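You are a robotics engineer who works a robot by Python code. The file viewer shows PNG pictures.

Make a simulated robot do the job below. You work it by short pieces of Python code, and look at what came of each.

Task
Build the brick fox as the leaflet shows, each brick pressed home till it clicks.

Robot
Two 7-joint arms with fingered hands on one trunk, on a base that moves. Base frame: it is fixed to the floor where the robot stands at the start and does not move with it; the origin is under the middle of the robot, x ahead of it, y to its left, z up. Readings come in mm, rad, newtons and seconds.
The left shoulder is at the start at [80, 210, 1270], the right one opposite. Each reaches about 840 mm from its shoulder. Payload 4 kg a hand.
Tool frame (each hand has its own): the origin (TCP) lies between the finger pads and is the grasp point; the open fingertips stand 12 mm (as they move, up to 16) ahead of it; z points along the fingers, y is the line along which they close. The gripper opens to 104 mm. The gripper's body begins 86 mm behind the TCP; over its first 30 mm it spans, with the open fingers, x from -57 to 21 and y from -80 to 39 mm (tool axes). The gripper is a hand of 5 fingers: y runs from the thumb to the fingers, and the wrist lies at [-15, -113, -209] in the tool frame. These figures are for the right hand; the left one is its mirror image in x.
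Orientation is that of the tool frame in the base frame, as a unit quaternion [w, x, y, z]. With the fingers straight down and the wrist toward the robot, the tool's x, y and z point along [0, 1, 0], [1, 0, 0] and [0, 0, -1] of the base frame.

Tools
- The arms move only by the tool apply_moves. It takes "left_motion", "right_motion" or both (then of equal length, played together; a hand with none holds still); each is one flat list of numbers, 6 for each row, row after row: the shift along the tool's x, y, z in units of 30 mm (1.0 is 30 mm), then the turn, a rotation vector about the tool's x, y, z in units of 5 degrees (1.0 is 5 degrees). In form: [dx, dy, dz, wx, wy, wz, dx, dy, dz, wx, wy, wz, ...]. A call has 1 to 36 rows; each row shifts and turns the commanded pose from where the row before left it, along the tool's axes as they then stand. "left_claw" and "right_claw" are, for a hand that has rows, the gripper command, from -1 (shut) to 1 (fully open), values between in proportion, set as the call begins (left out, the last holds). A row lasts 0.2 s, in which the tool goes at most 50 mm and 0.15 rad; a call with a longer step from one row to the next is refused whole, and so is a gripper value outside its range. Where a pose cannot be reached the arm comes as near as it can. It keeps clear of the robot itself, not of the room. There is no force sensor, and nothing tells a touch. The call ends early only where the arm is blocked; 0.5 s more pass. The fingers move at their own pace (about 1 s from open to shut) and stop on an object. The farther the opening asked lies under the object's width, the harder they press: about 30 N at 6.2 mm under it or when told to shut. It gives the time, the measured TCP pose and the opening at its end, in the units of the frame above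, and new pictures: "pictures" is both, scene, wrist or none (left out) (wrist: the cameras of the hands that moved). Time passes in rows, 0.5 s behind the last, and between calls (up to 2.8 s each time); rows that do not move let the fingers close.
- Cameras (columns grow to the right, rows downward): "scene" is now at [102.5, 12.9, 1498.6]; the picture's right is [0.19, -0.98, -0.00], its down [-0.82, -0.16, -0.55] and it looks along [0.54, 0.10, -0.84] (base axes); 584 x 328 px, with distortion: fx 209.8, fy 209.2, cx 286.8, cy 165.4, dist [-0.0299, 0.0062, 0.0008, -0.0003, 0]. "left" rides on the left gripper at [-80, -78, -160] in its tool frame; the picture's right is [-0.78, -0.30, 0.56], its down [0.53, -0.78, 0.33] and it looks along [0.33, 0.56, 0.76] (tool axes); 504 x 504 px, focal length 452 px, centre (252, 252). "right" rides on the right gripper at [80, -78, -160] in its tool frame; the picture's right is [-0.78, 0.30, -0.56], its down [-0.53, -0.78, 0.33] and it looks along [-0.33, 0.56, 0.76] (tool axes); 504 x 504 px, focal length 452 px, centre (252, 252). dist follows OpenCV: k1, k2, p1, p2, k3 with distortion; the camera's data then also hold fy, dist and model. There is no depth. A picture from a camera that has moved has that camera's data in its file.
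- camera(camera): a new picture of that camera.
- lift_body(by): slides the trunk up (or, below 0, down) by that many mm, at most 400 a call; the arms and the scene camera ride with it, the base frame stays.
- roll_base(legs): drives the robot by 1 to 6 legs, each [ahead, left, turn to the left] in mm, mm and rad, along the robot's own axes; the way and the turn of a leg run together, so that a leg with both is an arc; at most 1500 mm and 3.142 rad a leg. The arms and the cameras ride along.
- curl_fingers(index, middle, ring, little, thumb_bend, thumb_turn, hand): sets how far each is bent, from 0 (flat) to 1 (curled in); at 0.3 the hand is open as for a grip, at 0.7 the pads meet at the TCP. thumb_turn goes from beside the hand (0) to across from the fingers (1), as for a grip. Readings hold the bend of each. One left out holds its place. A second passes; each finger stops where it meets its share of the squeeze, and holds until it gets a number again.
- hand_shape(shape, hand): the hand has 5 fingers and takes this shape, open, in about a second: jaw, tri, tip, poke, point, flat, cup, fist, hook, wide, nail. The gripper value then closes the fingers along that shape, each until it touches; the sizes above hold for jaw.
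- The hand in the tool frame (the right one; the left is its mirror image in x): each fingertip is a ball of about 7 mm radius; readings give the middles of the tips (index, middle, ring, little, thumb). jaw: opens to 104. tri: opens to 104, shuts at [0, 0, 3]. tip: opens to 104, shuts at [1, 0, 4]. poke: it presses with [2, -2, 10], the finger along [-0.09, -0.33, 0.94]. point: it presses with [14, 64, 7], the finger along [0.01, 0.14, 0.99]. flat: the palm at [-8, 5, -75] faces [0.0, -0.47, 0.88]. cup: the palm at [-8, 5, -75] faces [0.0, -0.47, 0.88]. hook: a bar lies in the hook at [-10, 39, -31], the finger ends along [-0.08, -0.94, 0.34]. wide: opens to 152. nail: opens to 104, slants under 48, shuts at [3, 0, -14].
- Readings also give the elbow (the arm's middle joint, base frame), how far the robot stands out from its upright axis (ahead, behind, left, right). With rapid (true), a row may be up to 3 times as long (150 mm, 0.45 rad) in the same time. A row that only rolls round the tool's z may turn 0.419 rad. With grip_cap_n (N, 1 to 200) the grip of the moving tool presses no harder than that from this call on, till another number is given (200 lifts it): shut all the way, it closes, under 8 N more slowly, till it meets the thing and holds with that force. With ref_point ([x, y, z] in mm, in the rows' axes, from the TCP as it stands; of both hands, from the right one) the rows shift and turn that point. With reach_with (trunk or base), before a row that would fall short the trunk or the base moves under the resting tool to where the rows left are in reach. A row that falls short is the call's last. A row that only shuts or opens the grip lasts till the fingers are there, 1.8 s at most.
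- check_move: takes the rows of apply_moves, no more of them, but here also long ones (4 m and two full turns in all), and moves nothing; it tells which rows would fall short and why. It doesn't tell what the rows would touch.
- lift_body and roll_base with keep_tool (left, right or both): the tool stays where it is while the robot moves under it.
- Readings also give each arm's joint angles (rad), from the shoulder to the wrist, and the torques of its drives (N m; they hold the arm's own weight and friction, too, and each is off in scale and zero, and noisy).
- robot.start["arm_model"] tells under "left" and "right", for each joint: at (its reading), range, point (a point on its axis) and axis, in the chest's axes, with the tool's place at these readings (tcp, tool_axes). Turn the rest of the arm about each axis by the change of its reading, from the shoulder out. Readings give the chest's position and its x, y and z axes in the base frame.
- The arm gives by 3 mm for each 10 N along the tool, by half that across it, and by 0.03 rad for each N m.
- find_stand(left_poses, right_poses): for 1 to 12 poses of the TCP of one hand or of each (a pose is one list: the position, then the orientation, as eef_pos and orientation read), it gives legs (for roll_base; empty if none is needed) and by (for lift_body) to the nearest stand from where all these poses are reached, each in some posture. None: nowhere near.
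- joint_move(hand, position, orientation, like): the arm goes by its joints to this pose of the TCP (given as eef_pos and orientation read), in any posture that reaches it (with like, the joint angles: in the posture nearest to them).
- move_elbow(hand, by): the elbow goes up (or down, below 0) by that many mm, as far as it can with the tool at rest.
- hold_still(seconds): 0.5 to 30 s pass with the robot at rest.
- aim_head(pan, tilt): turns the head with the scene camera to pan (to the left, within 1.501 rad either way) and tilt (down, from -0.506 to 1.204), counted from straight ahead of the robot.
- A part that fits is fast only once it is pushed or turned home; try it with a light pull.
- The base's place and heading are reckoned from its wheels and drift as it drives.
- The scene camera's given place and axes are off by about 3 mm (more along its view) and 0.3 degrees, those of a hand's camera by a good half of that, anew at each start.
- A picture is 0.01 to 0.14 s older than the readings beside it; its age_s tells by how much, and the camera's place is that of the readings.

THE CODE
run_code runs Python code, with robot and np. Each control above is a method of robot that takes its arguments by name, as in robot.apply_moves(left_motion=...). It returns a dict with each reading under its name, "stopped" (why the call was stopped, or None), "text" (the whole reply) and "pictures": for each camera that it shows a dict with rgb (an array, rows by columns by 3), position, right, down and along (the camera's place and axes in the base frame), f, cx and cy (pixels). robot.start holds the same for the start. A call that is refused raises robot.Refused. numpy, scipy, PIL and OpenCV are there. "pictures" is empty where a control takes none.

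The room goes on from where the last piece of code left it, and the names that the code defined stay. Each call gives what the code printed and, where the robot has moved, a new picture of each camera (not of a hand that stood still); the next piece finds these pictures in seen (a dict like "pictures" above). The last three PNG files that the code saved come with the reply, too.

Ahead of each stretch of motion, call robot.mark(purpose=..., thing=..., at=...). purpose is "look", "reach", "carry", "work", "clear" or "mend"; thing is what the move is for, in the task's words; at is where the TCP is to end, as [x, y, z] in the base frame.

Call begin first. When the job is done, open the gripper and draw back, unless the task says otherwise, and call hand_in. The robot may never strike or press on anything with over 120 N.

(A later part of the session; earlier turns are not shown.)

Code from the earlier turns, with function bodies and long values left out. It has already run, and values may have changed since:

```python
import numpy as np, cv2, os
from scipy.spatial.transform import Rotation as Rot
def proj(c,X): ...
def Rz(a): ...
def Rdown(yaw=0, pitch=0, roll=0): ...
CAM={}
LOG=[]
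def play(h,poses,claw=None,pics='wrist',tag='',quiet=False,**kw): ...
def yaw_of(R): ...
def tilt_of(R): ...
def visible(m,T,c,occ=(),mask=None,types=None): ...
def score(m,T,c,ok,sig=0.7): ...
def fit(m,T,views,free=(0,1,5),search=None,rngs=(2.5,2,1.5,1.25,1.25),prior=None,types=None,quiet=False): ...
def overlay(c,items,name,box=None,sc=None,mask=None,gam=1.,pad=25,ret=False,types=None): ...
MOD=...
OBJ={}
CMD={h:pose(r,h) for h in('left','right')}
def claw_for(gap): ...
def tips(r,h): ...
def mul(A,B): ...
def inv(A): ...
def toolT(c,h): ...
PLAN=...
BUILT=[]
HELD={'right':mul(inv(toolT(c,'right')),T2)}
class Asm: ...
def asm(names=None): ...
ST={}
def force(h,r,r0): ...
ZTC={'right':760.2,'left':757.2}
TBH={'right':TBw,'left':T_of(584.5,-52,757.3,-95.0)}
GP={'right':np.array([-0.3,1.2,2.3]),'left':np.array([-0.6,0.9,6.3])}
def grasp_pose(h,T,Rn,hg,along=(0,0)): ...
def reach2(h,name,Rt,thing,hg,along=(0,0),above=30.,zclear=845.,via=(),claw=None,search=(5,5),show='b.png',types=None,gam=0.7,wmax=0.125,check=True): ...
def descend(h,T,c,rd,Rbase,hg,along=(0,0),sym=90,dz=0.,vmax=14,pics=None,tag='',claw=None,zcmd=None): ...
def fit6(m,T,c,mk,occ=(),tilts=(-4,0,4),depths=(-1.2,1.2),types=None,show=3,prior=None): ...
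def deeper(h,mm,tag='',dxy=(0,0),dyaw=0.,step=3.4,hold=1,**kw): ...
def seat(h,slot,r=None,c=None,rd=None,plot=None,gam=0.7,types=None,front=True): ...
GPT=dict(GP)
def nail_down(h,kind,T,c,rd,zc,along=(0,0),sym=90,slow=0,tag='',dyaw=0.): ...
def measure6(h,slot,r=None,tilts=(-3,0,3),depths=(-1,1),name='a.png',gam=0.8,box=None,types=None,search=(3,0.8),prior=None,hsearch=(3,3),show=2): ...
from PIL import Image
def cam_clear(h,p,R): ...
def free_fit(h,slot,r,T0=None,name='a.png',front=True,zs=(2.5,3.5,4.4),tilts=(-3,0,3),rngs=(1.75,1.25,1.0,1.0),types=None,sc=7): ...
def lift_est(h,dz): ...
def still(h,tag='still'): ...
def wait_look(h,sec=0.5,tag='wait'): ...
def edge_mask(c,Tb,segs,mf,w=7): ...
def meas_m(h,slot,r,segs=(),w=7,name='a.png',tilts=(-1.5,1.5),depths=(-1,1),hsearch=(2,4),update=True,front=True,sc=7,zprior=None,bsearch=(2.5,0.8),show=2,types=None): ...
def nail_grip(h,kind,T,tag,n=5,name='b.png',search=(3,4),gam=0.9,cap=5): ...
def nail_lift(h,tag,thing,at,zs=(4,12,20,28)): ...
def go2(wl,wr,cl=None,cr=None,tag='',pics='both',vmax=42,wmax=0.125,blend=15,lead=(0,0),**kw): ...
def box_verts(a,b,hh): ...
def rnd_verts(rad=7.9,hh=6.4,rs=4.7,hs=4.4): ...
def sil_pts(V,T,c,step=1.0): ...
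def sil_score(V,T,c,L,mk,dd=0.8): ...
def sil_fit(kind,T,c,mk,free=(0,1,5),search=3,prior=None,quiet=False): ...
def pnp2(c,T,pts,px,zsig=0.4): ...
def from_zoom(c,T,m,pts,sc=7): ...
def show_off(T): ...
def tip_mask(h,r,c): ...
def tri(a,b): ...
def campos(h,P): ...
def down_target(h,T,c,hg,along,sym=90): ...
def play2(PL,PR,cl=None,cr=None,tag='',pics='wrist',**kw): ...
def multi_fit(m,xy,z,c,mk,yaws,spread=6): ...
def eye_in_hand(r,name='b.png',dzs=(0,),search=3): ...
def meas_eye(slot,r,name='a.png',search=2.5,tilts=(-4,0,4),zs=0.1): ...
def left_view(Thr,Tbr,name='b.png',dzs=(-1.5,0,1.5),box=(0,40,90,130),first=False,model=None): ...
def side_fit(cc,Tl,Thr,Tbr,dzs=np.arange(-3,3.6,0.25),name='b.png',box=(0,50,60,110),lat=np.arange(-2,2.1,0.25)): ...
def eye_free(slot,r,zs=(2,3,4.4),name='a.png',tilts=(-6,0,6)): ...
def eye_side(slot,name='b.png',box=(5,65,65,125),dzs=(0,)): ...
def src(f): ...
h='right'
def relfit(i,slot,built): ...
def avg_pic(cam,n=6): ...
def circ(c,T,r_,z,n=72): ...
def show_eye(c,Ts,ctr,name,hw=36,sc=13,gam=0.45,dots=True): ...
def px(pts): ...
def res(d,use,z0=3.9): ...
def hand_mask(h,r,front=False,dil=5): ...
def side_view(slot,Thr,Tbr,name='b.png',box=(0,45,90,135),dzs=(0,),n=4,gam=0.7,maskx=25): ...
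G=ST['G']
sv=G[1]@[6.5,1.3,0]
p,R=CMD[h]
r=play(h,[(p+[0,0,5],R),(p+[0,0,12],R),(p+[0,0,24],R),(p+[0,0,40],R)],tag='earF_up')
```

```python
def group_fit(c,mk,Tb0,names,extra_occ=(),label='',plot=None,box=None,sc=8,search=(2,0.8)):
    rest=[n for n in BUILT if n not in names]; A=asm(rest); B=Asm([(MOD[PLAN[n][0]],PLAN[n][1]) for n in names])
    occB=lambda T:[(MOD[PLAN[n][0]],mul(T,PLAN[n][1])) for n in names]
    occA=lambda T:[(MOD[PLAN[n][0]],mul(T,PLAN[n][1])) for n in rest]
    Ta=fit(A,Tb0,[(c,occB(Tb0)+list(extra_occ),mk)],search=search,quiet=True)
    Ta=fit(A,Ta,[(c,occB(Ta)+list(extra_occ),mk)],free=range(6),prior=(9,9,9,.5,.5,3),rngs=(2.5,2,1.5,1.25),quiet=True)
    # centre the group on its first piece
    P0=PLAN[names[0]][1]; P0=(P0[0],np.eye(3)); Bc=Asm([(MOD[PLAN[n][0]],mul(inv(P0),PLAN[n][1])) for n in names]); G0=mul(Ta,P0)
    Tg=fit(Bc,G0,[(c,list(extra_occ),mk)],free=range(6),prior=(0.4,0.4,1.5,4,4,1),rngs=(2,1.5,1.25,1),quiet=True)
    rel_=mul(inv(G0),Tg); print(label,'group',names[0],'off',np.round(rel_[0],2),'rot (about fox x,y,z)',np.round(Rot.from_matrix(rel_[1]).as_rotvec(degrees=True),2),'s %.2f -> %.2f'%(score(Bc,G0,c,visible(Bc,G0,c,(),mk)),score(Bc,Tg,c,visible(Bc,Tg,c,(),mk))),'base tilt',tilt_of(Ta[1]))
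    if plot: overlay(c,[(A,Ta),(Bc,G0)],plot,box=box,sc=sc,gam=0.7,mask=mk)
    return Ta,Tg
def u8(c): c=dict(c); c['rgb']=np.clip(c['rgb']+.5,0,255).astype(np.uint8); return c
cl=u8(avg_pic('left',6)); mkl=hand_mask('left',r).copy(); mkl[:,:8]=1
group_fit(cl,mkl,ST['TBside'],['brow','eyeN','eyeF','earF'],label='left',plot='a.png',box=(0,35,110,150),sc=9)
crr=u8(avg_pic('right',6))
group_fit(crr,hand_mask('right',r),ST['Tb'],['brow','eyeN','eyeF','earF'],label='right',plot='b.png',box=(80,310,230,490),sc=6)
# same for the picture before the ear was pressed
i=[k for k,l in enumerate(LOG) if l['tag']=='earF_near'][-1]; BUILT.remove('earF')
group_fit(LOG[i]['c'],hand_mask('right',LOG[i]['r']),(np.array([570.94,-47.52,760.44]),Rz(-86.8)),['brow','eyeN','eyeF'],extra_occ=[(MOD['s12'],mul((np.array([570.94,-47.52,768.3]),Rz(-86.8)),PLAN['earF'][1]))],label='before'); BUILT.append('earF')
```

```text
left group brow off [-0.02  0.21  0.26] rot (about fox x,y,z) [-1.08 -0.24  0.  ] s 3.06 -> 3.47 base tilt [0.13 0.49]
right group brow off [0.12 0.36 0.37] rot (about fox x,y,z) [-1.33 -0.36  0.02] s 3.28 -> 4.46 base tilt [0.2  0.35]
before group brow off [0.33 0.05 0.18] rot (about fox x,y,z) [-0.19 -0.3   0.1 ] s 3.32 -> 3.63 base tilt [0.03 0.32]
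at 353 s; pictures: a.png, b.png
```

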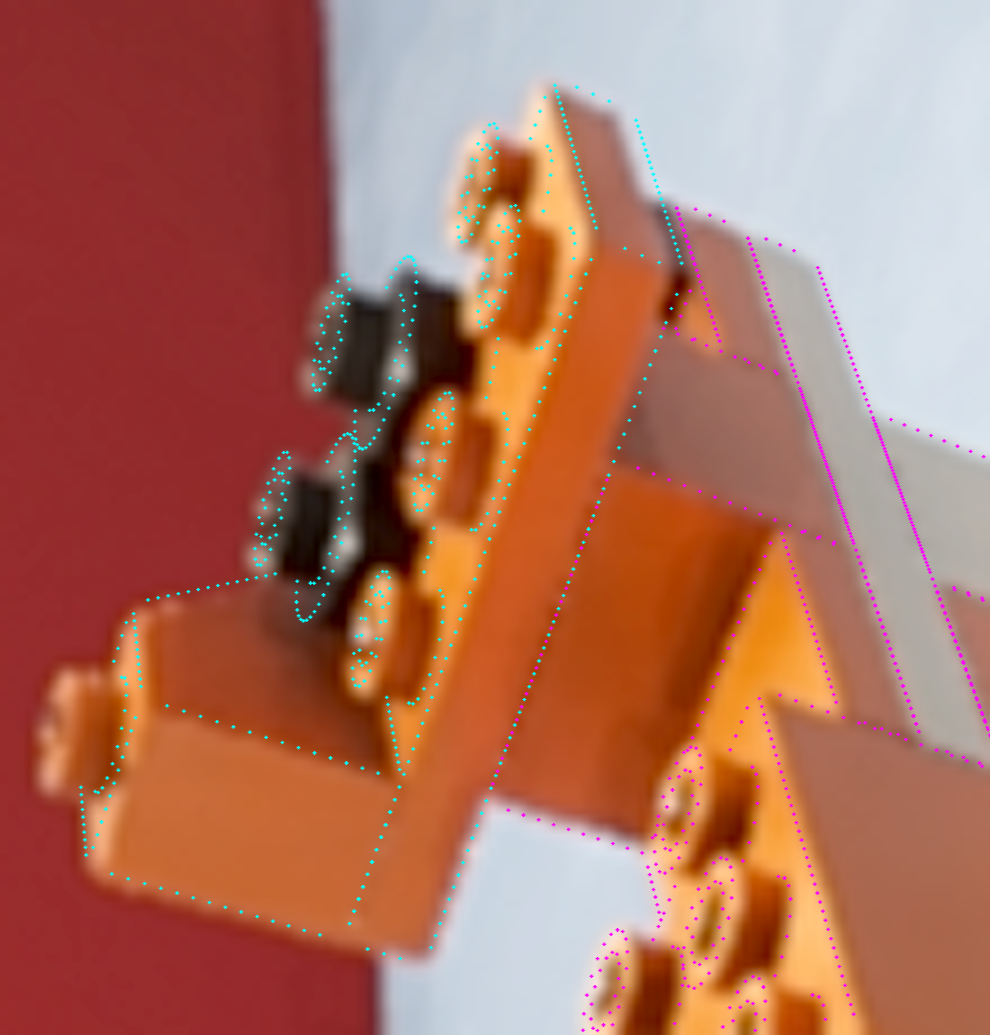

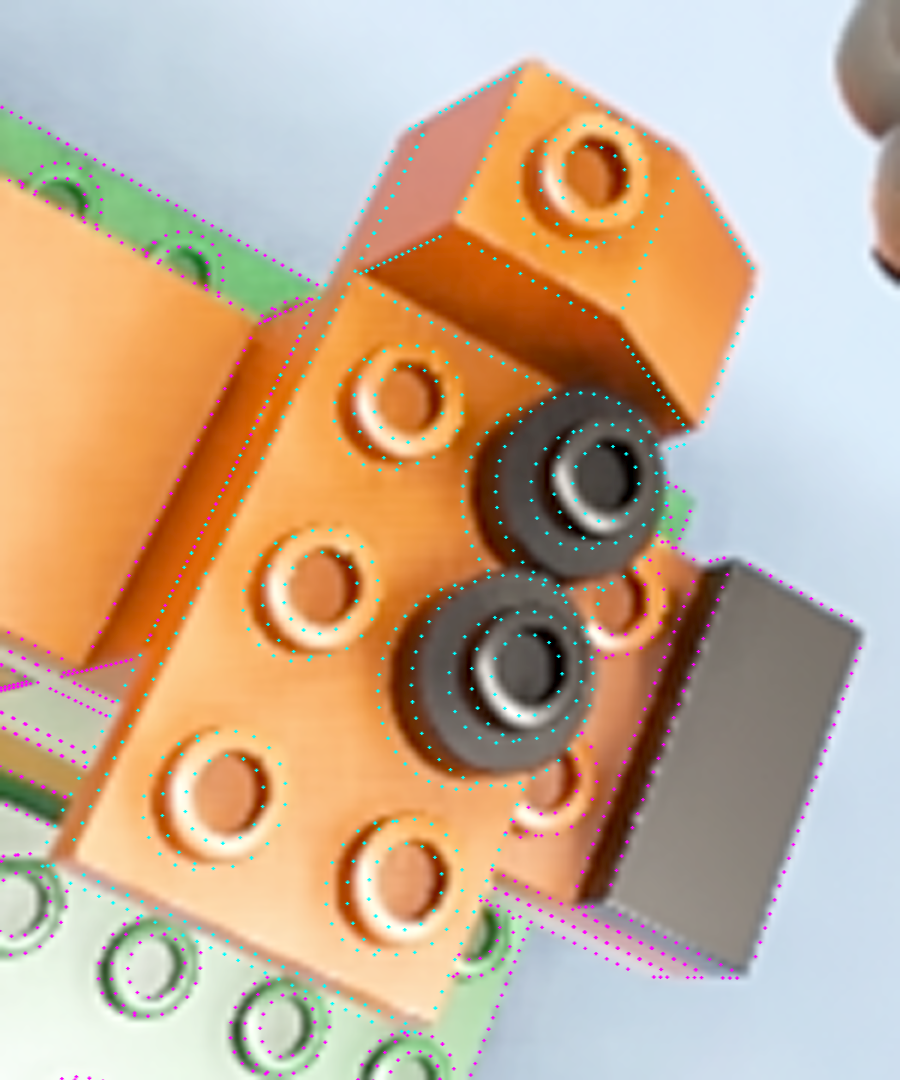

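```python
for i,l in enumerate(LOG):
    if l['cam'] in('left','right') and ('grip' in l['tag'] or 'press' in l['tag']):
        hh=l['cam']; rr=l['r']; print(i,l['tag'],hh,rr[hh+'_shape'],rr[hh+'_finger_gap'],[rr[hh+'_fingertips'][k] for k in(0,1,4)])
print(OBJ['s22'][1],OBJ['s2'][1],OBJ['or_c'][1])
Image.fromarray(cv2.resize(cl['rgb'],None,fx=2,fy=2,interpolation=cv2.INTER_CUBIC)).save('a.png')
```

```text
14 blk1_grip right tri 22.4 [[8.0, 19.7, 4.3], [-10.6, 19.4, 3.3], [0.8, -20.8, 2.3]]
18 blkF_press right tri 22.6 [[8.0, 19.7, 4.3], [-8.9, 20.0, 4.0], [-0.5, -21.3, 2.0]]
19 blkF_press2 right tri 22.6 [[8.0, 19.7, 4.3], [-8.9, 19.9, 3.0], [-0.5, -21.3, 2.0]]
20 blkF_press3 right tri 22.7 [[8.0, 19.7, 4.3], [-8.9, 19.9, 3.0], [-0.5, -21.3, 2.0]]
25 blk2_grip right tri 22.4 [[9.0, 18.8, 2.9], [-8.7, 19.4, 4.0], [-0.8, -21.0, 3.4]]
28 blkR_press right tri 23.4 [[8.7, 17.0, 3.7], [-9.4, 18.2, 2.9], [-1.8, -21.9, 1.6]]
31 blkR_press2 right tri 22.7 [[8.6, 16.6, 2.9], [-10.1, 18.3, 2.8], [-2.3, -21.7, 1.9]]
35 or_a_grip right tri 23.1 [[9.1, 19.3, 3.9], [-7.8, 19.9, 3.6], [-0.4, -20.4, 3.2]]
39 legF_press right tri 23.5 [[8.4, 16.7, 3.2], [-8.6, 17.1, 2.1], [-0.4, -23.3, 2.9]]
45 or_d_grip left tri 23.3 [[-7.9, 18.9, 3.6], [9.0, 20.0, 4.1], [0.1, -19.3, 2.6]]
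50 legR_press left tri 23.7 [[-8.3, 18.9, 2.8], [10.5, 18.6, 2.9], [1.0, -20.8, 3.4]]
55 wp1_grip right tri 39.8 [[9.4, 22.7, 3.8], [-9.3, 23.1, 3.8], [-0.1, -31.0, 2.6]]
56 wp1_grip2 right tri 30.8 [[8.4, 16.1, 3.9], [-8.7, 15.1, 3.6], [0.2, -32.7, 2.3]]
57 wp1_grip3 right tri 18.4 [[9.8, 8.9, 3.9], [-7.7, 9.1, 3.4], [0.2, -28.6, 3.0]]
59 wp1_grip4 right tri 30.1 [[9.3, 19.8, 3.7], [-9.4, 19.9, 4.7], [-0.5, -26.4, 2.9]]
64 nail_grip right nail 26.5 [[2.8, 19.3, -14.0], [-8.3, -4.2, -51.5], [2.4, -22.7, -14.1]]
70 belly_press right nail 26.7 [[3.4, 20.5, -14.2], [-9.3, -2.8, -58.3], [0.9, -23.2, -14.9]]
71 belly_press2 right nail 27.5 [[2.9, 18.5, -17.1], [-8.7, -3.1, -58.8], [1.7, -20.7, -17.2]]
75 wb_grip right tri 23.7 [[8.4, 20.1, 4.7], [-10.2, 19.5, 3.3], [1.0, -20.5, 3.2]]
79 chest_press right tri 24.0 [[8.2, 18.4, 2.0], [-9.5, 17.7, 3.0], [0.0, -20.4, 2.4]]
84 b24_grip left tri 29.1 [[-9.7, 19.7, 2.9], [9.4, 20.1, 3.7], [-1.0, -20.2, 2.4]]
91 body_press left tri 23.9 [[-8.2, 18.7, 3.0], [8.3, 19.2, 3.0], [1.3, -21.1, 2.3]]
95 b23_grip left tri 24.4 [[-9.1, 21.2, 4.2], [9.0, 20.2, 4.1], [-0.7, -20.3, 1.7]]
99 rump_press left tri 24.7 [[-8.7, 19.4, 3.0], [8.7, 17.7, 2.6], [-0.2, -21.2, 2.9]]
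104 wp2_grip left nail 33.1 [[-1.5, 21.9, -13.9], [8.4, -4.2, -46.9], [-2.1, -24.6, -16.1]]
105 wp2_grip2 left nail 27.0 [[-2.8, 20.0, -14.5], [9.1, -4.5, -55.0], [-2.6, -22.2, -15.3]]
112 back_press left nail 0.0 [[-5.1, 2.5, -15.9], [8.2, -1.9, -59.7], [-2.4, -7.9, -17.1]]
113 back_press2 left nail 0.2 [[-5.1, 2.5, -15.9], [8.2, -1.9, -59.7], [-3.5, -8.6, -17.4]]
120 t22_grip right nail 27.9 [[2.0, 19.7, -13.9], [-8.6, -3.1, -55.6], [1.5, -21.5, -15.7]]
128 tile_press right nail 0.2 [[3.9, 2.7, -15.2], [-8.6, -3.0, -58.4], [2.3, -6.9, -16.8]]
132 or_b_grip right tri 26.0 [[8.9, 18.2, 4.3], [-9.0, 18.1, 3.6], [0.2, -24.4, 3.1]]
153 head_press right tri 23.4 [[7.8, 16.2, 4.2], [-9.3, 17.0, 2.0], [0.6, -24.1, 3.2]]
159 p22_grip right nail 26.1 [[3.3, 20.2, -13.0], [-9.3, -2.6, -56.9], [2.0, -22.3, -15.1]]
165 snout_press right nail 27.4 [[3.2, 19.9, -13.4], [-8.7, -1.3, -58.1], [3.1, -22.7, -16.5]]
171 t12_grip left nail 27.3 [[-2.8, 19.9, -14.7], [7.7, -3.3, -57.1], [-1.9, -22.4, -15.1]]
177 nose_press left nail 26.6 [[-2.7, 20.5, -13.7], [8.6, -3.2, -58.4], [-3.0, -22.5, -15.3]]
185 s2_p24_grip right nail 26.9 [[2.8, 20.2, -13.9], [-7.6, -3.4, -57.3], [2.1, -23.2, -15.2]]
186 s2_p24_grip left tip 12.7 [[-0.6, 11.8, 3.0], [8.7, -2.3, -56.9], [-0.1, -14.3, 3.2]]
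196 brow_press right nail 26.1 [[12.9, 20.0, -13.5], [-9.1, -1.9, -59.3], [2.3, -20.5, -16.6]]
201 e2_grip right nail 10.1 [[2.7, 11.0, -13.8], [-7.9, -4.4, -54.0], [1.7, -14.2, -15.8]]
211 eyeF_press right nail 0.0 [[4.1, 2.7, -15.2], [-9.4, -2.4, -59.0], [2.6, -7.3, -16.3]]
216 e1_grip right nail 10.5 [[3.4, 12.5, -13.5], [-8.9, -3.3, -55.0], [2.8, -13.5, -15.2]]
229 eyeN_press right nail 0.0 [[3.6, 3.7, -15.1], [-8.5, -2.9, -57.3], [1.5, -7.9, -16.1]]
234 s1_grip right tip 10.9 [[1.5, 11.0, 4.1], [-7.6, -4.0, -52.2], [-0.4, -13.6, 3.0]]
239 earF_press right tip 11.1 [[1.5, 10.7, 3.6], [-8.2, -3.6, -59.7], [1.1, -15.1, 3.4]]
242 earF_press2 right tip 0.0 [[6.0, 3.4, 3.6], [-8.5, -2.4, -59.2], [0.6, -4.8, 2.6]]
(array([494.62074819,  66.1655828 , 760.2       ]), array([[ 0.95467875,  0.29763818,  0.        ],
       [-0.29763818,  0.95467875,  0.        ],
       [ 0.        ,  0.        ,  1.        ]])) (array([522.86722151, 169.25432065, 757.2       ]), array([[ 0.99329706,  0.11558955,  0.        ],
       [-0.11558955,  0.99329706,  0.        ],
       [ 0.        ,  0.        ,  1.        ]])) (array([823.94105136, -11.1100968 , 760.2       ]), array([[ 0.76766302,  0.64085372,  0.        ],
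       [-0.64085372,  0.76766302,  0.        ],
       [ 0.        ,  0.        ,  1.        ]]))
at 353 s; pictures: a.png
```

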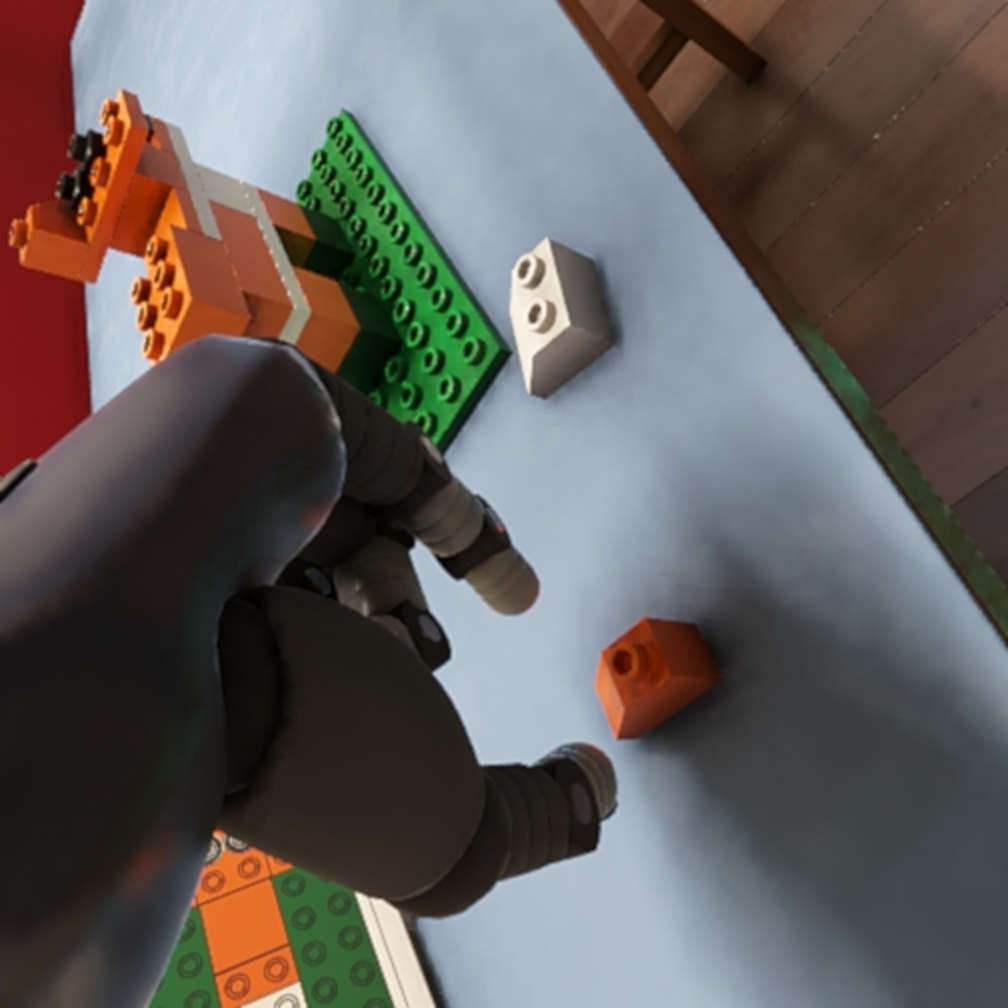

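```python
m=MOD['s22']; T=OBJ['s22'][1]
Ts=multi_fit(m,(491,63),ZTC['left']+0.6,cl,hand_mask('left',r),[-20,-17,-14],spread=6)
overlay(cl,[(m,Ts)],'a.png',pad=30,gam=0.9)
print(r['left_elbow'],r['right_elbow'])
def cam_of(hh,p,R):
    t,Rc=CAM[hh]; Rw=R@Rc.T
    return dict(position=np.array(p)+R@t,right=Rw[:,0],down=Rw[:,1],along=Rw[:,2],f=451.7,cx=252,cy=252)
for p_,R_ in (((470,300,850),Rdown(-90,0,0)),((470,300,850),Rdown(-90,12,8)),((470,300,870),Rdown(-80,12,8)),((450,300,870),Rdown(-70,15,10))):
    cq=cam_of('left',p_,R_); pts=np.array([[545,-78,890],[590,-78,890],[563,3,890],[566,-45,760.]])
    Y=(pts-cq['position'])@np.array([cq['right'],cq['down'],cq['along']]).T; print(p_,np.round(Y[:,:2]/Y[:,2:]*451.7+252).tolist(),np.round(Y[:,2]))
print(proj(cl,np.array([[545,-78,890.]])), cam_of('left',*CMD['left'])['position'],cl['position'])
```

```text
best 5.28 [492.1  61.5 757.8] -16.8
[220.8, 222.7, 879.8] [316.7, -202.2, 896.6]
(470, 300, 850) [[37.0, -11.0], [6.0, 25.0], [26.0, 51.0], [137.0, 111.0]] [396. 411. 357. 484.]
(470, 300, 850) [[121.0, 52.0], [97.0, 85.0], [106.0, 103.0], [207.0, 152.0]] [462. 482. 414. 523.]
(470, 300, 870) [[177.0, 11.0], [150.0, 43.0], [158.0, 68.0], [255.0, 120.0]] [450. 474. 411. 516.]
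(450, 300, 870) [[225.0, -18.0], [198.0, 13.0], [198.0, 44.0], [298.0, 97.0]] [440. 471. 411. 505.]
[[14.31503009 46.22289663]] [404.82329271 259.52478313 938.52703725] [405.3 259.2 937.9]
at 353 s; pictures: a.png
```

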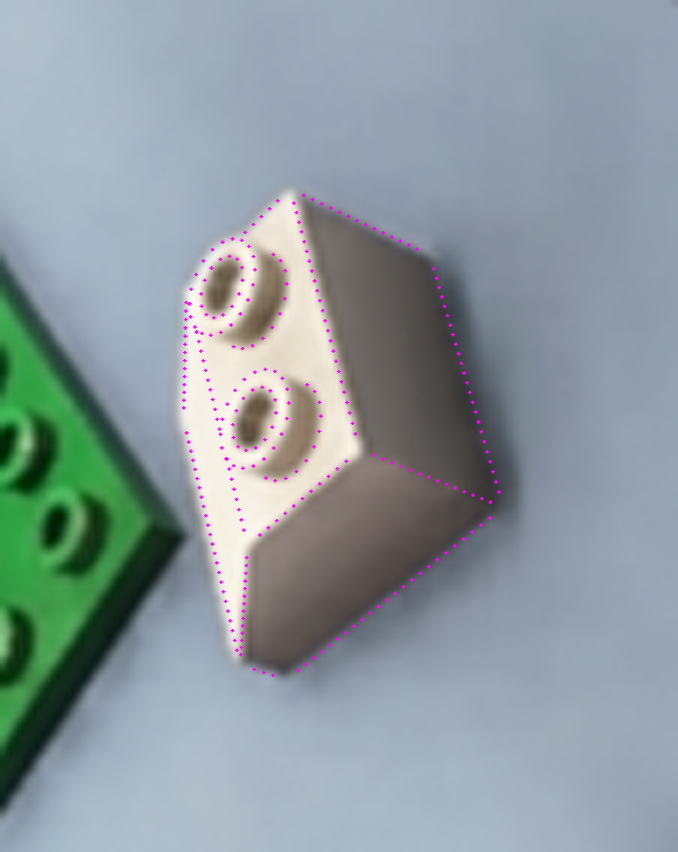

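```python
h='left'; OBJ['s22'][1]=Ts; GP['left']=GPT['left'].copy()
robot.mark(purpose='reach',thing='white slope (tail tip)',at=[488.,63.,773.])
r=robot.hand_shape(shape='tri',hand='left')
Rt=Rdown(-106.8); p,R=CMD[h]
r,c,T=reach2(h,'s22',Rt,'white slope (tail tip)',9.5,along=(-4,0),above=34,zclear=p[2],via=[((505,120,815),Rdown(-103,0,6))],claw=claw_for(48),gam=0.9)
tips(r,h)
```

```text
left t 355.7 pos [487.5  60.4 803.6] meas-cmd [-1.6 -2.9 -3.4] rot deg [ 0.29 -0.39  0.  ] gap 47.4 stopped None
fit [492.53  62.85 757.2 ] yaw -17.08 tilt [-0.  0.] n 259 med 0.16
tips [[-9.1, 31.0, 3.3], [8.3, 31.4, 4.6], [25.1, -7.9, -55.0], [36.1, -7.7, -62.1], [-0.3, -31.8, 3.0]] bend [0.52, 0.52, 0.95, 0.96, 0.52, 1.0]
at 356 s; pictures: scene, left, b.png
```

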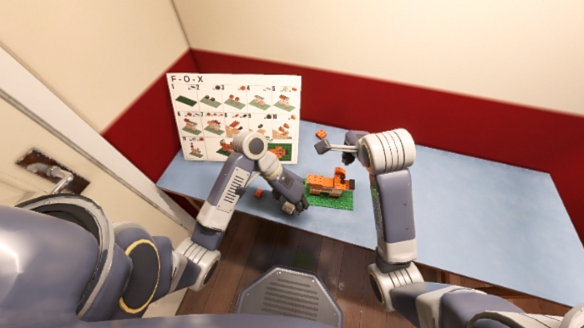

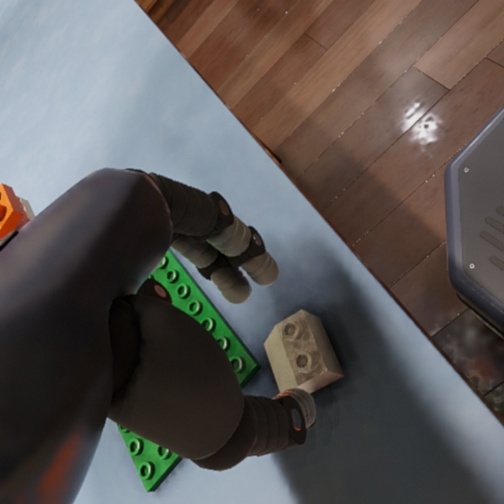

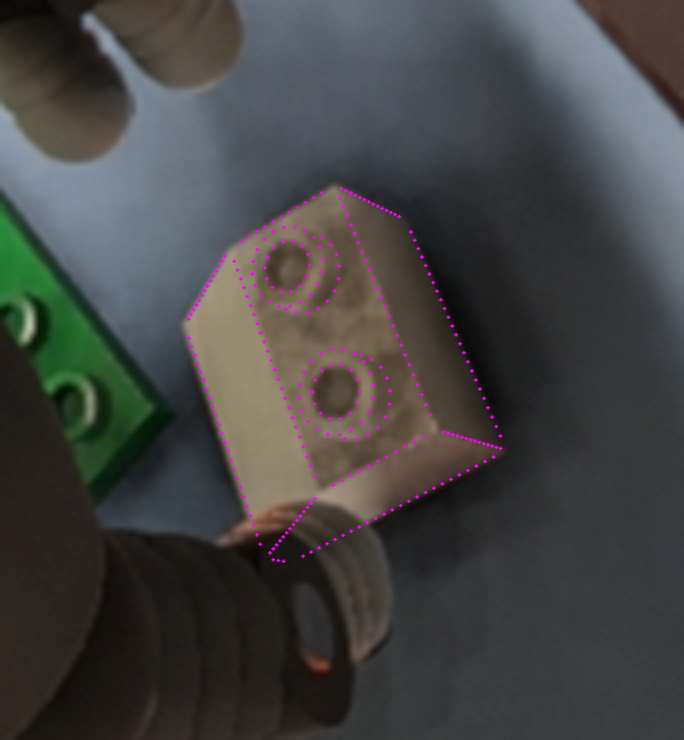

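```python
c2=robot.camera(camera='left')['pictures']['left']; print(toolT(c,h)[0],toolT(c2,h)[0],CMD[h][0],r['chest position'],r['left_joint angles'],r['left_elbow'])
print([ (l['tag'],l['r']['chest position']) for l in LOG[-4:]])
print({k:v['range'] if isinstance(v,dict) else None for k,v in enumerate(robot.start['arm_model']['left']['joints'])} if 'joints' in robot.start['arm_model']['left'] else robot.start['arm_model']['left'])
T2=fit(m,T,[(c2,(),hand_mask(h,r))],search=(3,3)); T3=fit(m,T2,[(c2,(),hand_mask(h,r))],free=(0,1,2,5))
```

```text
[488.23106963  62.50343151 803.8780166 ] [488.23106963  62.50343151 803.8780166 ] [489.08700378  63.3176502  807.        ] [140.8, 0.5, 1179.2] [0.325, 0.257, -0.559, 1.733, 0.82, -1.88, -1.36] [271.6, 238.3, 888.6]
[('earF_press2', [139.1, 0.5, 1180.5]), ('earF_up', [140.6, 0.9, 1179.1]), ('s22_hover', [140.8, 0.5, 1179.2]), ('s22_hover', [140.8, 0.5, 1179.2])]
{'at': [-0.03979, 0.76794, -0.0384, 1.59209, -0.01955, -1.71444, 0.06702], 'range': [[-1.8675, 1.8675], [-1.15192, 2.16421], [-2.56563, 2.56563], [0.03491, 2.56563], [-2.86234, 2.86234], [-2.00713, 2.00713], [-3.00197, 3.00197]], 'point': [[76.9, 210.1, 70.3], [77.0, 210.1, 0.3], [139.7, 207.6, -64.3], [271.5, 203.1, -229.0], [324.5, 197.4, -146.7], [467.3, 183.8, -1.7], [509.6, 183.8, -57.4]], 'axis': [[-0.0023, 0.0001, 1.0], [-0.0398, -0.9992, 0.0], [-0.6958, 0.0277, 0.7177], [-0.0673, -0.9974, -0.0267], [-0.7002, 0.0663, -0.7109], [-0.0534, -0.9978, -0.0404], [-0.6044, 0.0001, 0.7967]], 'slides': [False, False, False, False, False, False, False], 'tcp': [581.5, 168.8, -210.5], 'tool_axes': [[0.0, 1.0, -0.0001], [1.0, 0.0, 0.0032], [0.0032, -0.0001, -1.0]]}
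fit [492.52  62.85 757.2 ] yaw -17.08 tilt [-0.  0.] n 259 med 0.17
fit [492.53  62.83 757.16] yaw -17.09 tilt [-0.  0.] n 259 med 0.16
at 356 s; pictures: none, as the robot has not moved
```

```python
r=descend(h,T,c,r,None,9.5,(-4,0),90,pics='wrist',tag='s22_down')
c=r['pictures'][h]; Tt=toolT(c,h)
T1=fit(m,T,[(c,(),hand_mask(h,r))],search=(3,3)); T1f=fit(m,T1,[(c,(),hand_mask(h,r))],free=(0,1,2,5))
for Tq in (T1,T1f): print('grip point in piece',np.round(Tq[1].T@(Tt[0]+Tt[1]@GP[h]-Tq[0]),1), 'hand yaw - piece yaw',np.degrees(np.arctan2(Tt[1][1,1],Tt[1][0,1]))-yaw_of(Tq[1]))
overlay(c,[(m,T1f)],'b.png',pad=45,gam=0.8)
```

```text
to [490.4  65.5 776.2] turn -0.27
left t 357.0 pos [488.5  64.  773.4] meas-cmd [-1.9 -1.5 -2.8] rot deg [ 0.13  0.1  -0.18] gap 47.6 stopped None
fit [493.41  61.14 757.2 ] yaw -17.27 tilt [-0.  0.] n 286 med 0.22
fit [493.11  61.73 758.26] yaw -17.30 tilt [-0.  0.] n 286 med 0.23
grip point in piece [-4.5  1.2 11.2] hand yaw - piece yaw -89.98230437906828
grip point in piece [-4.1  0.7 10.2] hand yaw - piece yaw -89.95451583372729
at 357 s; pictures: scene, left, b.png
```

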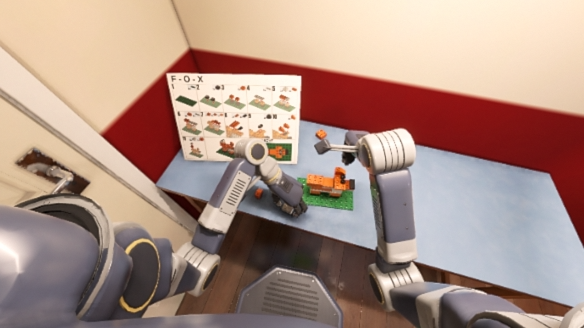

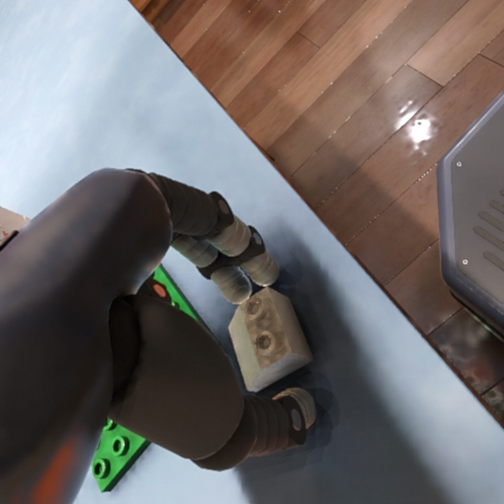

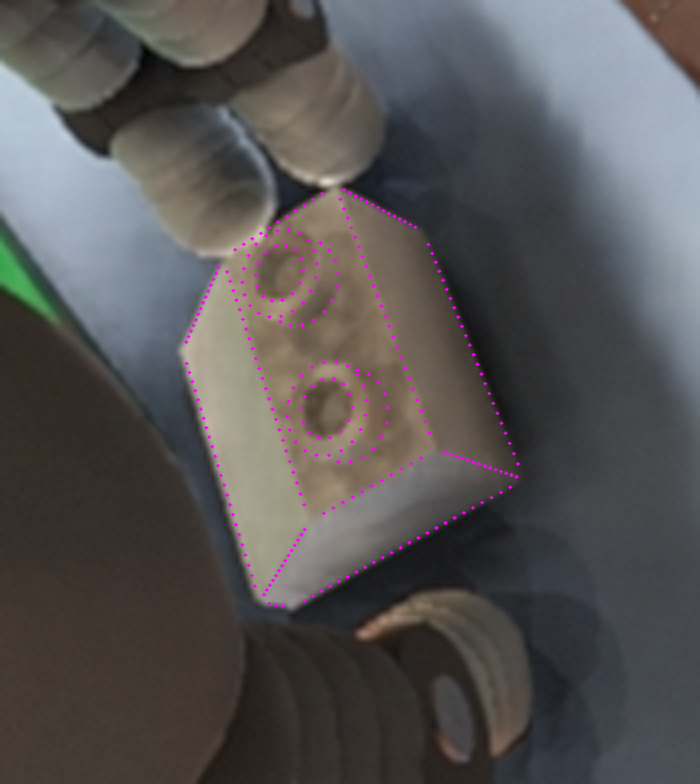

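```python
p,R=CMD[h]; sv=T1f[1]@[0.4,-0.8,0]+[0,0,-0.9]
r=play(h,[(p+sv,R)]*3,claw=claw_for(25),grip_cap_n=200,tag='s22_grip'); tips(r,h)
TBH['left']=(np.array([565.,-45.5,758.3]),Rz(-87.05)); ST['TBleft']=TBH['left']
Rg=mul(TBH[h],PLAN['tip'][1])[1]
c=r['pictures'][h]; Tt=toolT(c,h); mf=hand_mask(h,r,True)
T2=fit(m,(np.r_[T1f[0][:2],Tt[0][2]-15.8],T1f[1]),[(c,(),mf)],search=(3,4))
T3=fit6(m,T2,c,mf,tilts=(-2,2),depths=(0,),prior=(4,4,0.7,6,6,8)); HELD[h]=mul(inv(Tt),T3)
print('in hand',np.round(HELD[h][0],2),'grip point in piece',np.round(T3[1].T@(Tt[0]+Tt[1]@GP[h]-T3[0]),1), 'hand yaw - piece yaw',np.degrees(np.arctan2(Tt[1][1,1],Tt[1][0,1]))-yaw_of(T3[1]))
overlay(c,[(m,T3)],'b.png',pad=45,gam=0.8,mask=mf)
```

```text
left t 358.0 pos [490.6  63.4 772.3] meas-cmd [ 0.1 -1.2 -3. ] rot deg [ 0.11 -0.02 -0.18] gap 29.1 stopped None
tips [[-8.0, 21.5, 3.3], [8.7, 20.8, 3.3], [24.4, -7.3, -57.1], [36.6, -8.5, -63.7], [0.5, -22.1, 2.9]] bend [0.6, 0.6, 0.96, 0.97, 0.59, 1.0]
fit [493.15  63.22 758.58] yaw -17.94 tilt [-0.  0.] n 241 med 0.23
  s 3.12 [493.33  63.33 758.92] yaw -17.87 tilt [-0.35 -1.42]
  s 3.12 [493.33  63.28 758.88] yaw -17.93 tilt [-0.47 -1.38]
  s 3.11 [493.31  63.28 758.89] yaw -17.92 tilt [-0.48 -1.33]
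in hand [ 3.08  0.21 15.45] grip point in piece [-3.4 -0.8  9.2] hand yaw - piece yaw -89.39812075211766
at 358 s; pictures: scene, left, b.png
```

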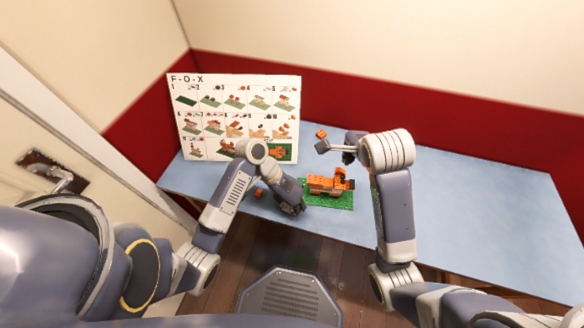

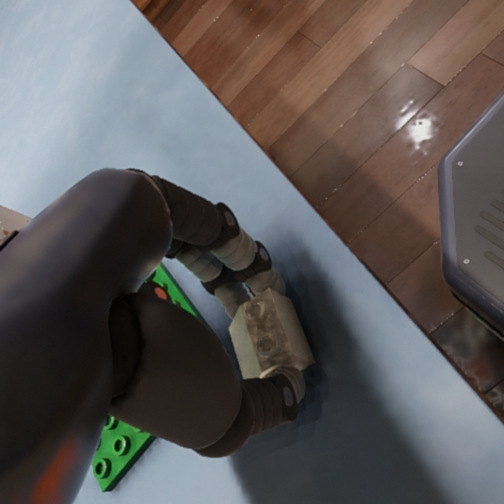

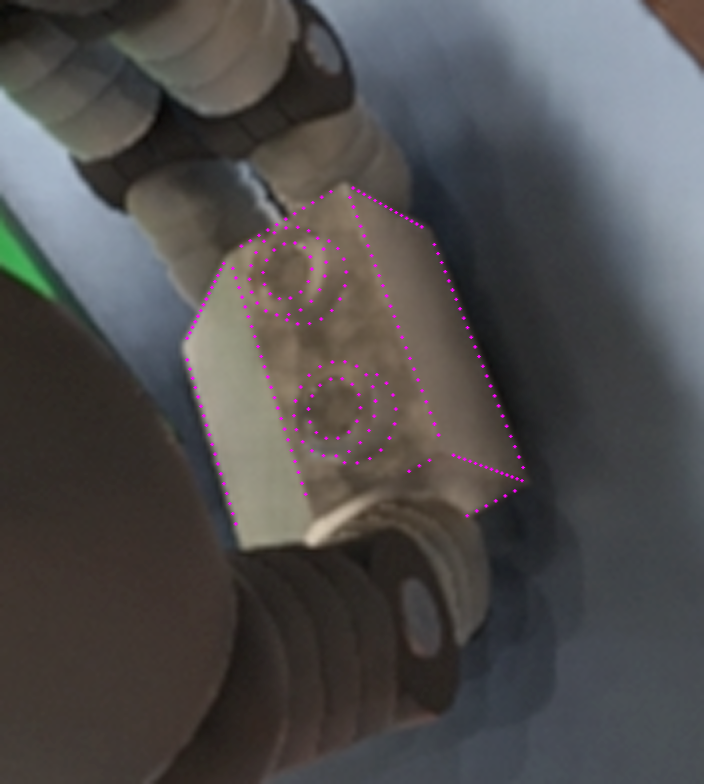

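```python
h='right'; m=MOD['s12']; T=(np.array([525.,173.,ZTC['right']]),Rz(-6.5)); OBJ['s2'][1]=T
Rt=Rdown(83.5); g=grasp_pose(h,T,Rt,15.5,(-2.5,0))
pl,Rl=CMD['left']; pr,Rr=CMD['right']
wl=[(pl+[-2,6,45],Rl),((470,305,852),Rdown(-90,12,8))]
wr=[((565,20,920),Rdown(45)),((526,140,870),Rdown(78)),(np.r_[g[:2],835],Rt),(g+[0,0,30],Rt)]
robot.mark(purpose='reach',thing='orange slope (near ear)',at=g.tolist())
r=go2(wl,wr,cr=claw_for(34),tag='s2_hover',lead=(0,4))
c=r['pictures'][h]; T=fit(m,T,[(c,(),hand_mask(h,r))],search=(6,5)); OBJ['s2'][1]=T; overlay(c,[(m,T)],'b.png',pad=45,gam=0.7); tips(r,'left'); print(r['left_elbow'])
```

```text
left t 363.2 pos [470.9 304.2 849.2] meas-cmd [ 0.9 -0.8 -2.8] rot deg [ 0.26  0.04 -0.02] gap 25.2 stopped None
right t 363.2 pos [522.8 174.  808.9] meas-cmd [ 0.2  1.5 -0.6] rot deg [ 0.11 -0.12 -0.15] gap 36.2 stopped None
fit [526.82 171.18 760.2 ] yaw -5.93 tilt [-0.  0.] n 168 med 0.16
tips [[-9.2, 20.5, 3.8], [7.7, 20.3, 3.8], [24.6, -5.3, -64.4], [37.5, -5.7, -69.6], [0.1, -23.6, 3.7]] bend [0.6, 0.6, 1.0, 1.0, 0.6, 1.0]
[200.4, 347.0, 913.0]
at 363 s; pictures: scene, right, left, b.png
```

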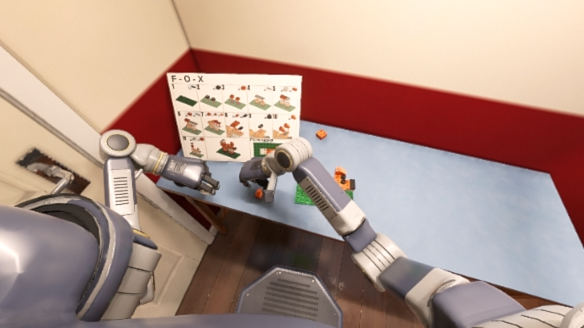

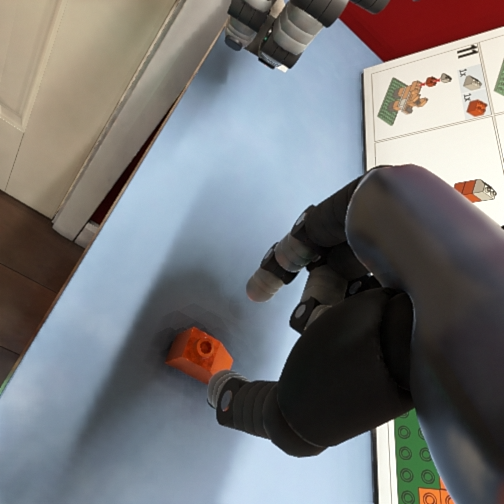

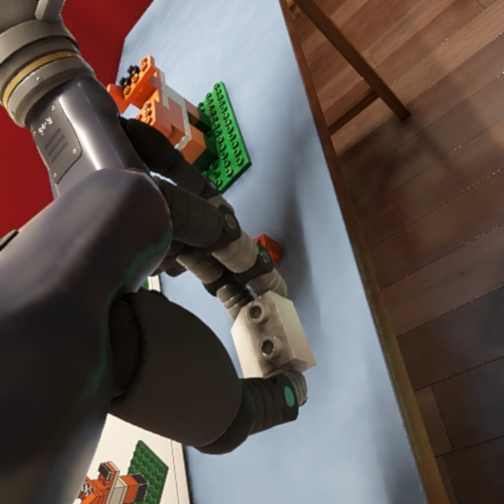

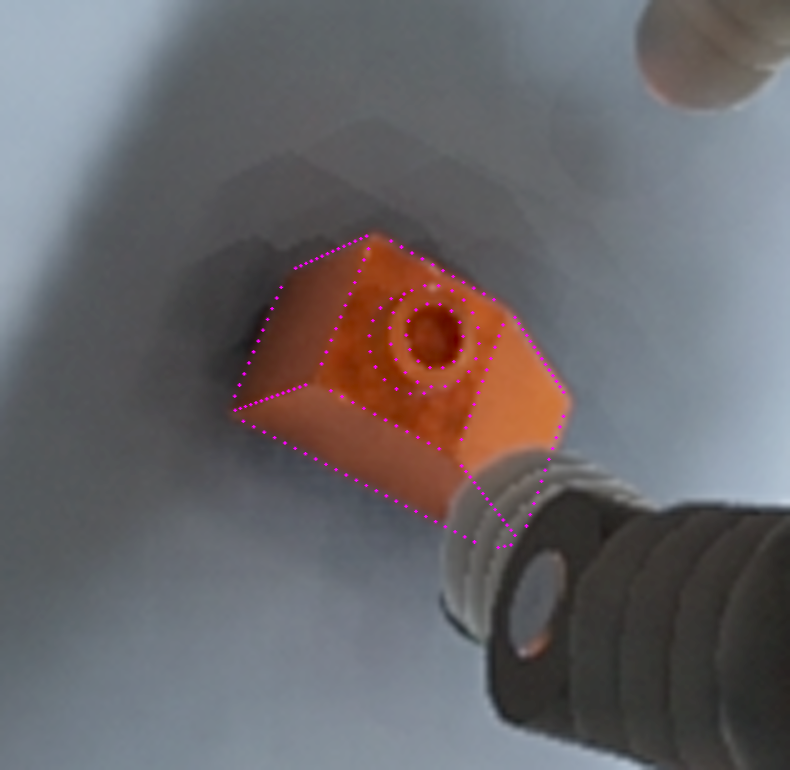

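```python
print(r['right_elbow'])
r=descend(h,T,c,r,None,15.5,(-2.8,0),90,zcmd=780.0,pics='wrist',tag='s2_down')
c=r['pictures'][h]; Tt=toolT(c,h)
T1=fit(m,T,[(c,(),hand_mask(h,r))],search=(3,3)); T1f=fit(m,T1,[(c,(),hand_mask(h,r))],free=(0,1,2,5))
for Tq in (T1,T1f): print('grip point in piece',np.round(Tq[1].T@(Tt[0]+Tt[1]@GP[h]-Tq[0]),1), 'hand yaw - piece yaw',np.degrees(np.arctan2(Tt[1][1,1],Tt[1][0,1]))-yaw_of(Tq[1]))
overlay(c,[(m,T1f)],'b.png',pad=45,gam=0.8)
```

```text
[350.0, -167.5, 916.6]
to [524.4 168.7 780. ] turn 0.86
right t 364.5 pos [526.2 168.7 782.1] meas-cmd [ 1.8 -0.   2.1] rot deg [-0.11  0.01 -0.2 ] gap 36.2 stopped None
fit [527.29 170.44 760.2 ] yaw -5.74 tilt [-0.  0.] n 194 med 0.22
fit [527.41 170.54 759.96] yaw -5.77 tilt [-0.  0.] n 194 med 0.22
grip point in piece [-2.1 -0.5 17.2] hand yaw - piece yaw 89.76347036745054
grip point in piece [-2.2 -0.6 17.5] hand yaw - piece yaw 89.80007148821952
at 364 s; pictures: scene, right, b.png
```

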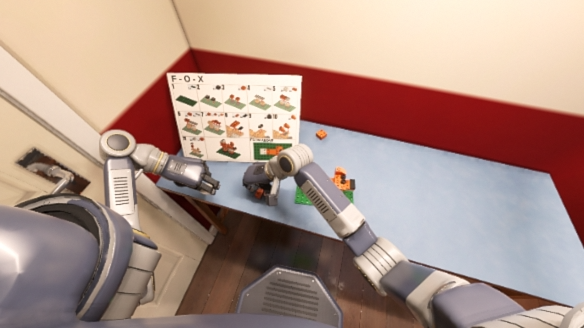

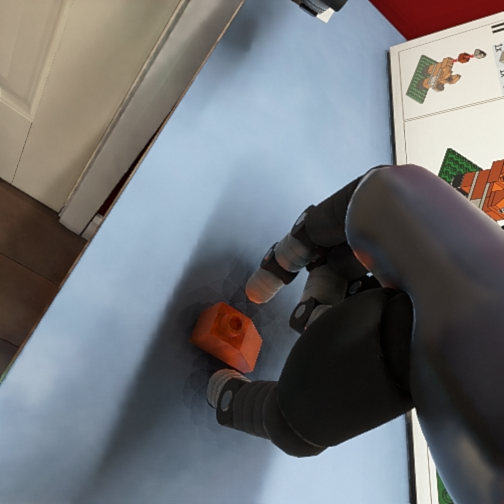

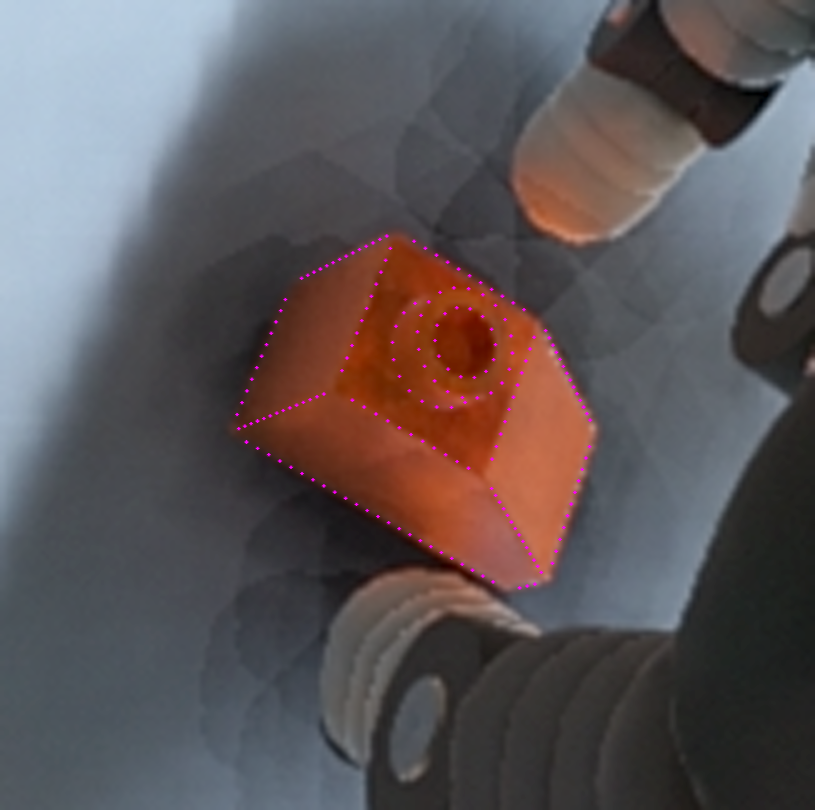

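```python
p,R=CMD[h]; q=p+[-0.4,0.4,-2.0]
r=play(h,[(q,R)]*3,claw=-1,grip_cap_n=12,tag='s2_grip'); tips(r,h)
c=r['pictures'][h]; Tt=toolT(c,h); mf=hand_mask(h,r,True)
T2=fit(m,(np.r_[T1f[0][:2],Tt[0][2]-19.3],T1f[1]),[(c,(),mf)],search=(3,8))
T3=fit6(m,T2,c,mf,tilts=(-2,2),depths=(0,),prior=(4,4,0.8,6,6,8)); HELD[h]=mul(inv(Tt),T3)
print('in hand',np.round(HELD[h][0],2),'grip point in piece',np.round(T3[1].T@(Tt[0]+Tt[1]@GP[h]-T3[0]),1), 'hand yaw - piece yaw',np.degrees(np.arctan2(Tt[1][1,1],Tt[1][0,1]))-yaw_of(T3[1]))
overlay(c,[(m,T3)],'b.png',pad=45,gam=0.8,mask=mf)
```

```text
right t 365.6 pos [522.8 168.7 779.6] meas-cmd [-1.2 -0.4  1.6] rot deg [-0.11  0.01 -0.2 ] gap 16.8 stopped None
tips [[0.6, 13.2, 3.8], [-8.8, -4.0, -47.4], [-25.4, -6.9, -55.1], [-36.9, -7.4, -62.5], [0.2, -15.9, 2.3]] bend [0.64, 0.93, 0.95, 0.96, 0.63, 1.0]
fit [526.74 171.87 760.45] yaw -4.80 tilt [-0.  0.] n 162 med 0.21
  s 3.14 [527.03 171.86 760.43] yaw -6.06 tilt [ 0.22 -1.08]
  s 3.14 [527.   171.86 760.46] yaw -6.02 tilt [ 0.24 -1.01]
  s 3.14 [527.03 171.9  760.41] yaw -6.05 tilt [ 0.37 -1.04]
in hand [-3.38  1.69 19.32] grip point in piece [-3.3 -0.8 15.6] hand yaw - piece yaw 90.06297734660254
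at 366 s; pictures: scene, right, b.png
```

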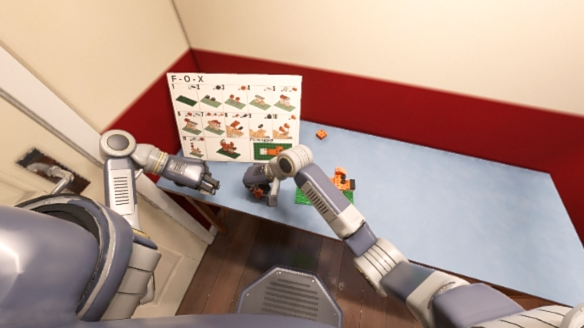

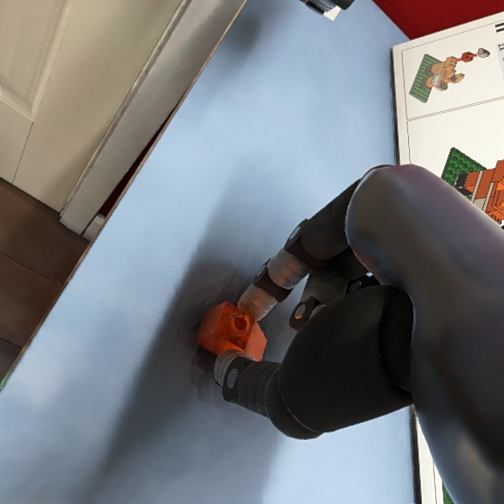

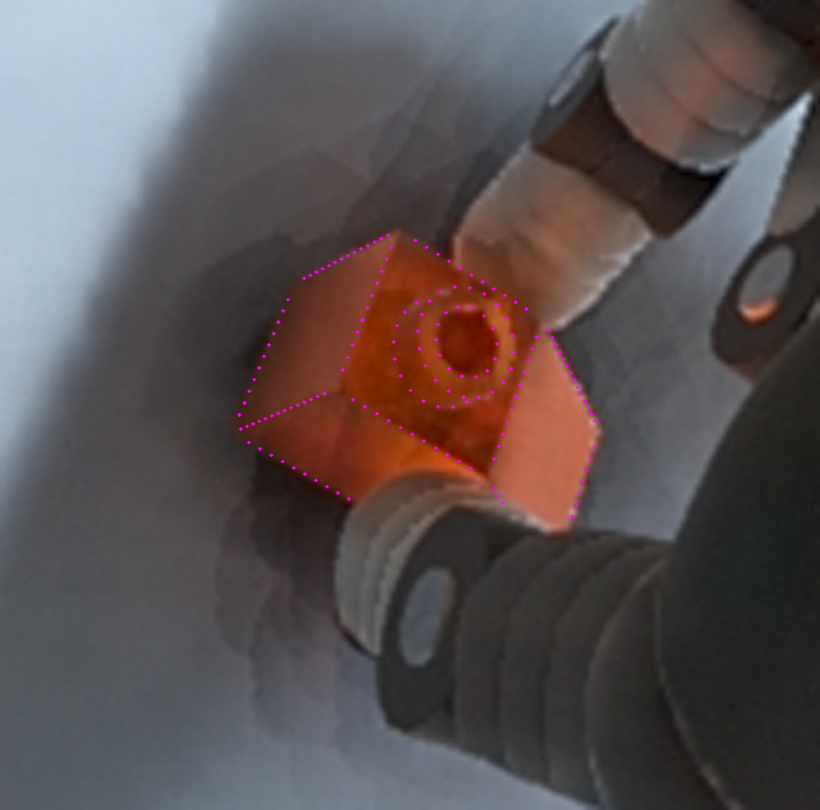

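```python
cc=robot.camera(camera='right'); print(cc['text'][:300]); c=cc['pictures']['right']; Tt=toolT(c,h)
T3=fit6(m,T3,c,mf,tilts=(-2,2),depths=(0,),prior=(4,4,0.5,6,6,8)); HELD[h]=mul(inv(Tt),T3)
print('in hand',np.round(HELD[h][0],2),'grip point in piece',np.round(T3[1].T@(Tt[0]+Tt[1]@GP[h]-T3[0]),1), 'hand yaw - piece yaw',np.degrees(np.arctan2(Tt[1][1,1],Tt[1][0,1]))-yaw_of(T3[1]))
overlay(c,[(m,T3)],'b.png',pad=45,gam=0.8,mask=mf)
```

```text
taken
  s 2.98 [527.04 171.85 760.44] yaw -6.04 tilt [ 0.17 -1.1 ]
  s 2.98 [527.03 171.88 760.44] yaw -6.09 tilt [ 0.36 -1.07]
  s 2.98 [527.02 171.86 760.43] yaw -6.07 tilt [ 0.23 -1.03]
in hand [-3.38  1.67 19.31] grip point in piece [-3.3 -0.8 15.6] hand yaw - piece yaw 90.04250540307024
at 366 s; pictures: b.png
```

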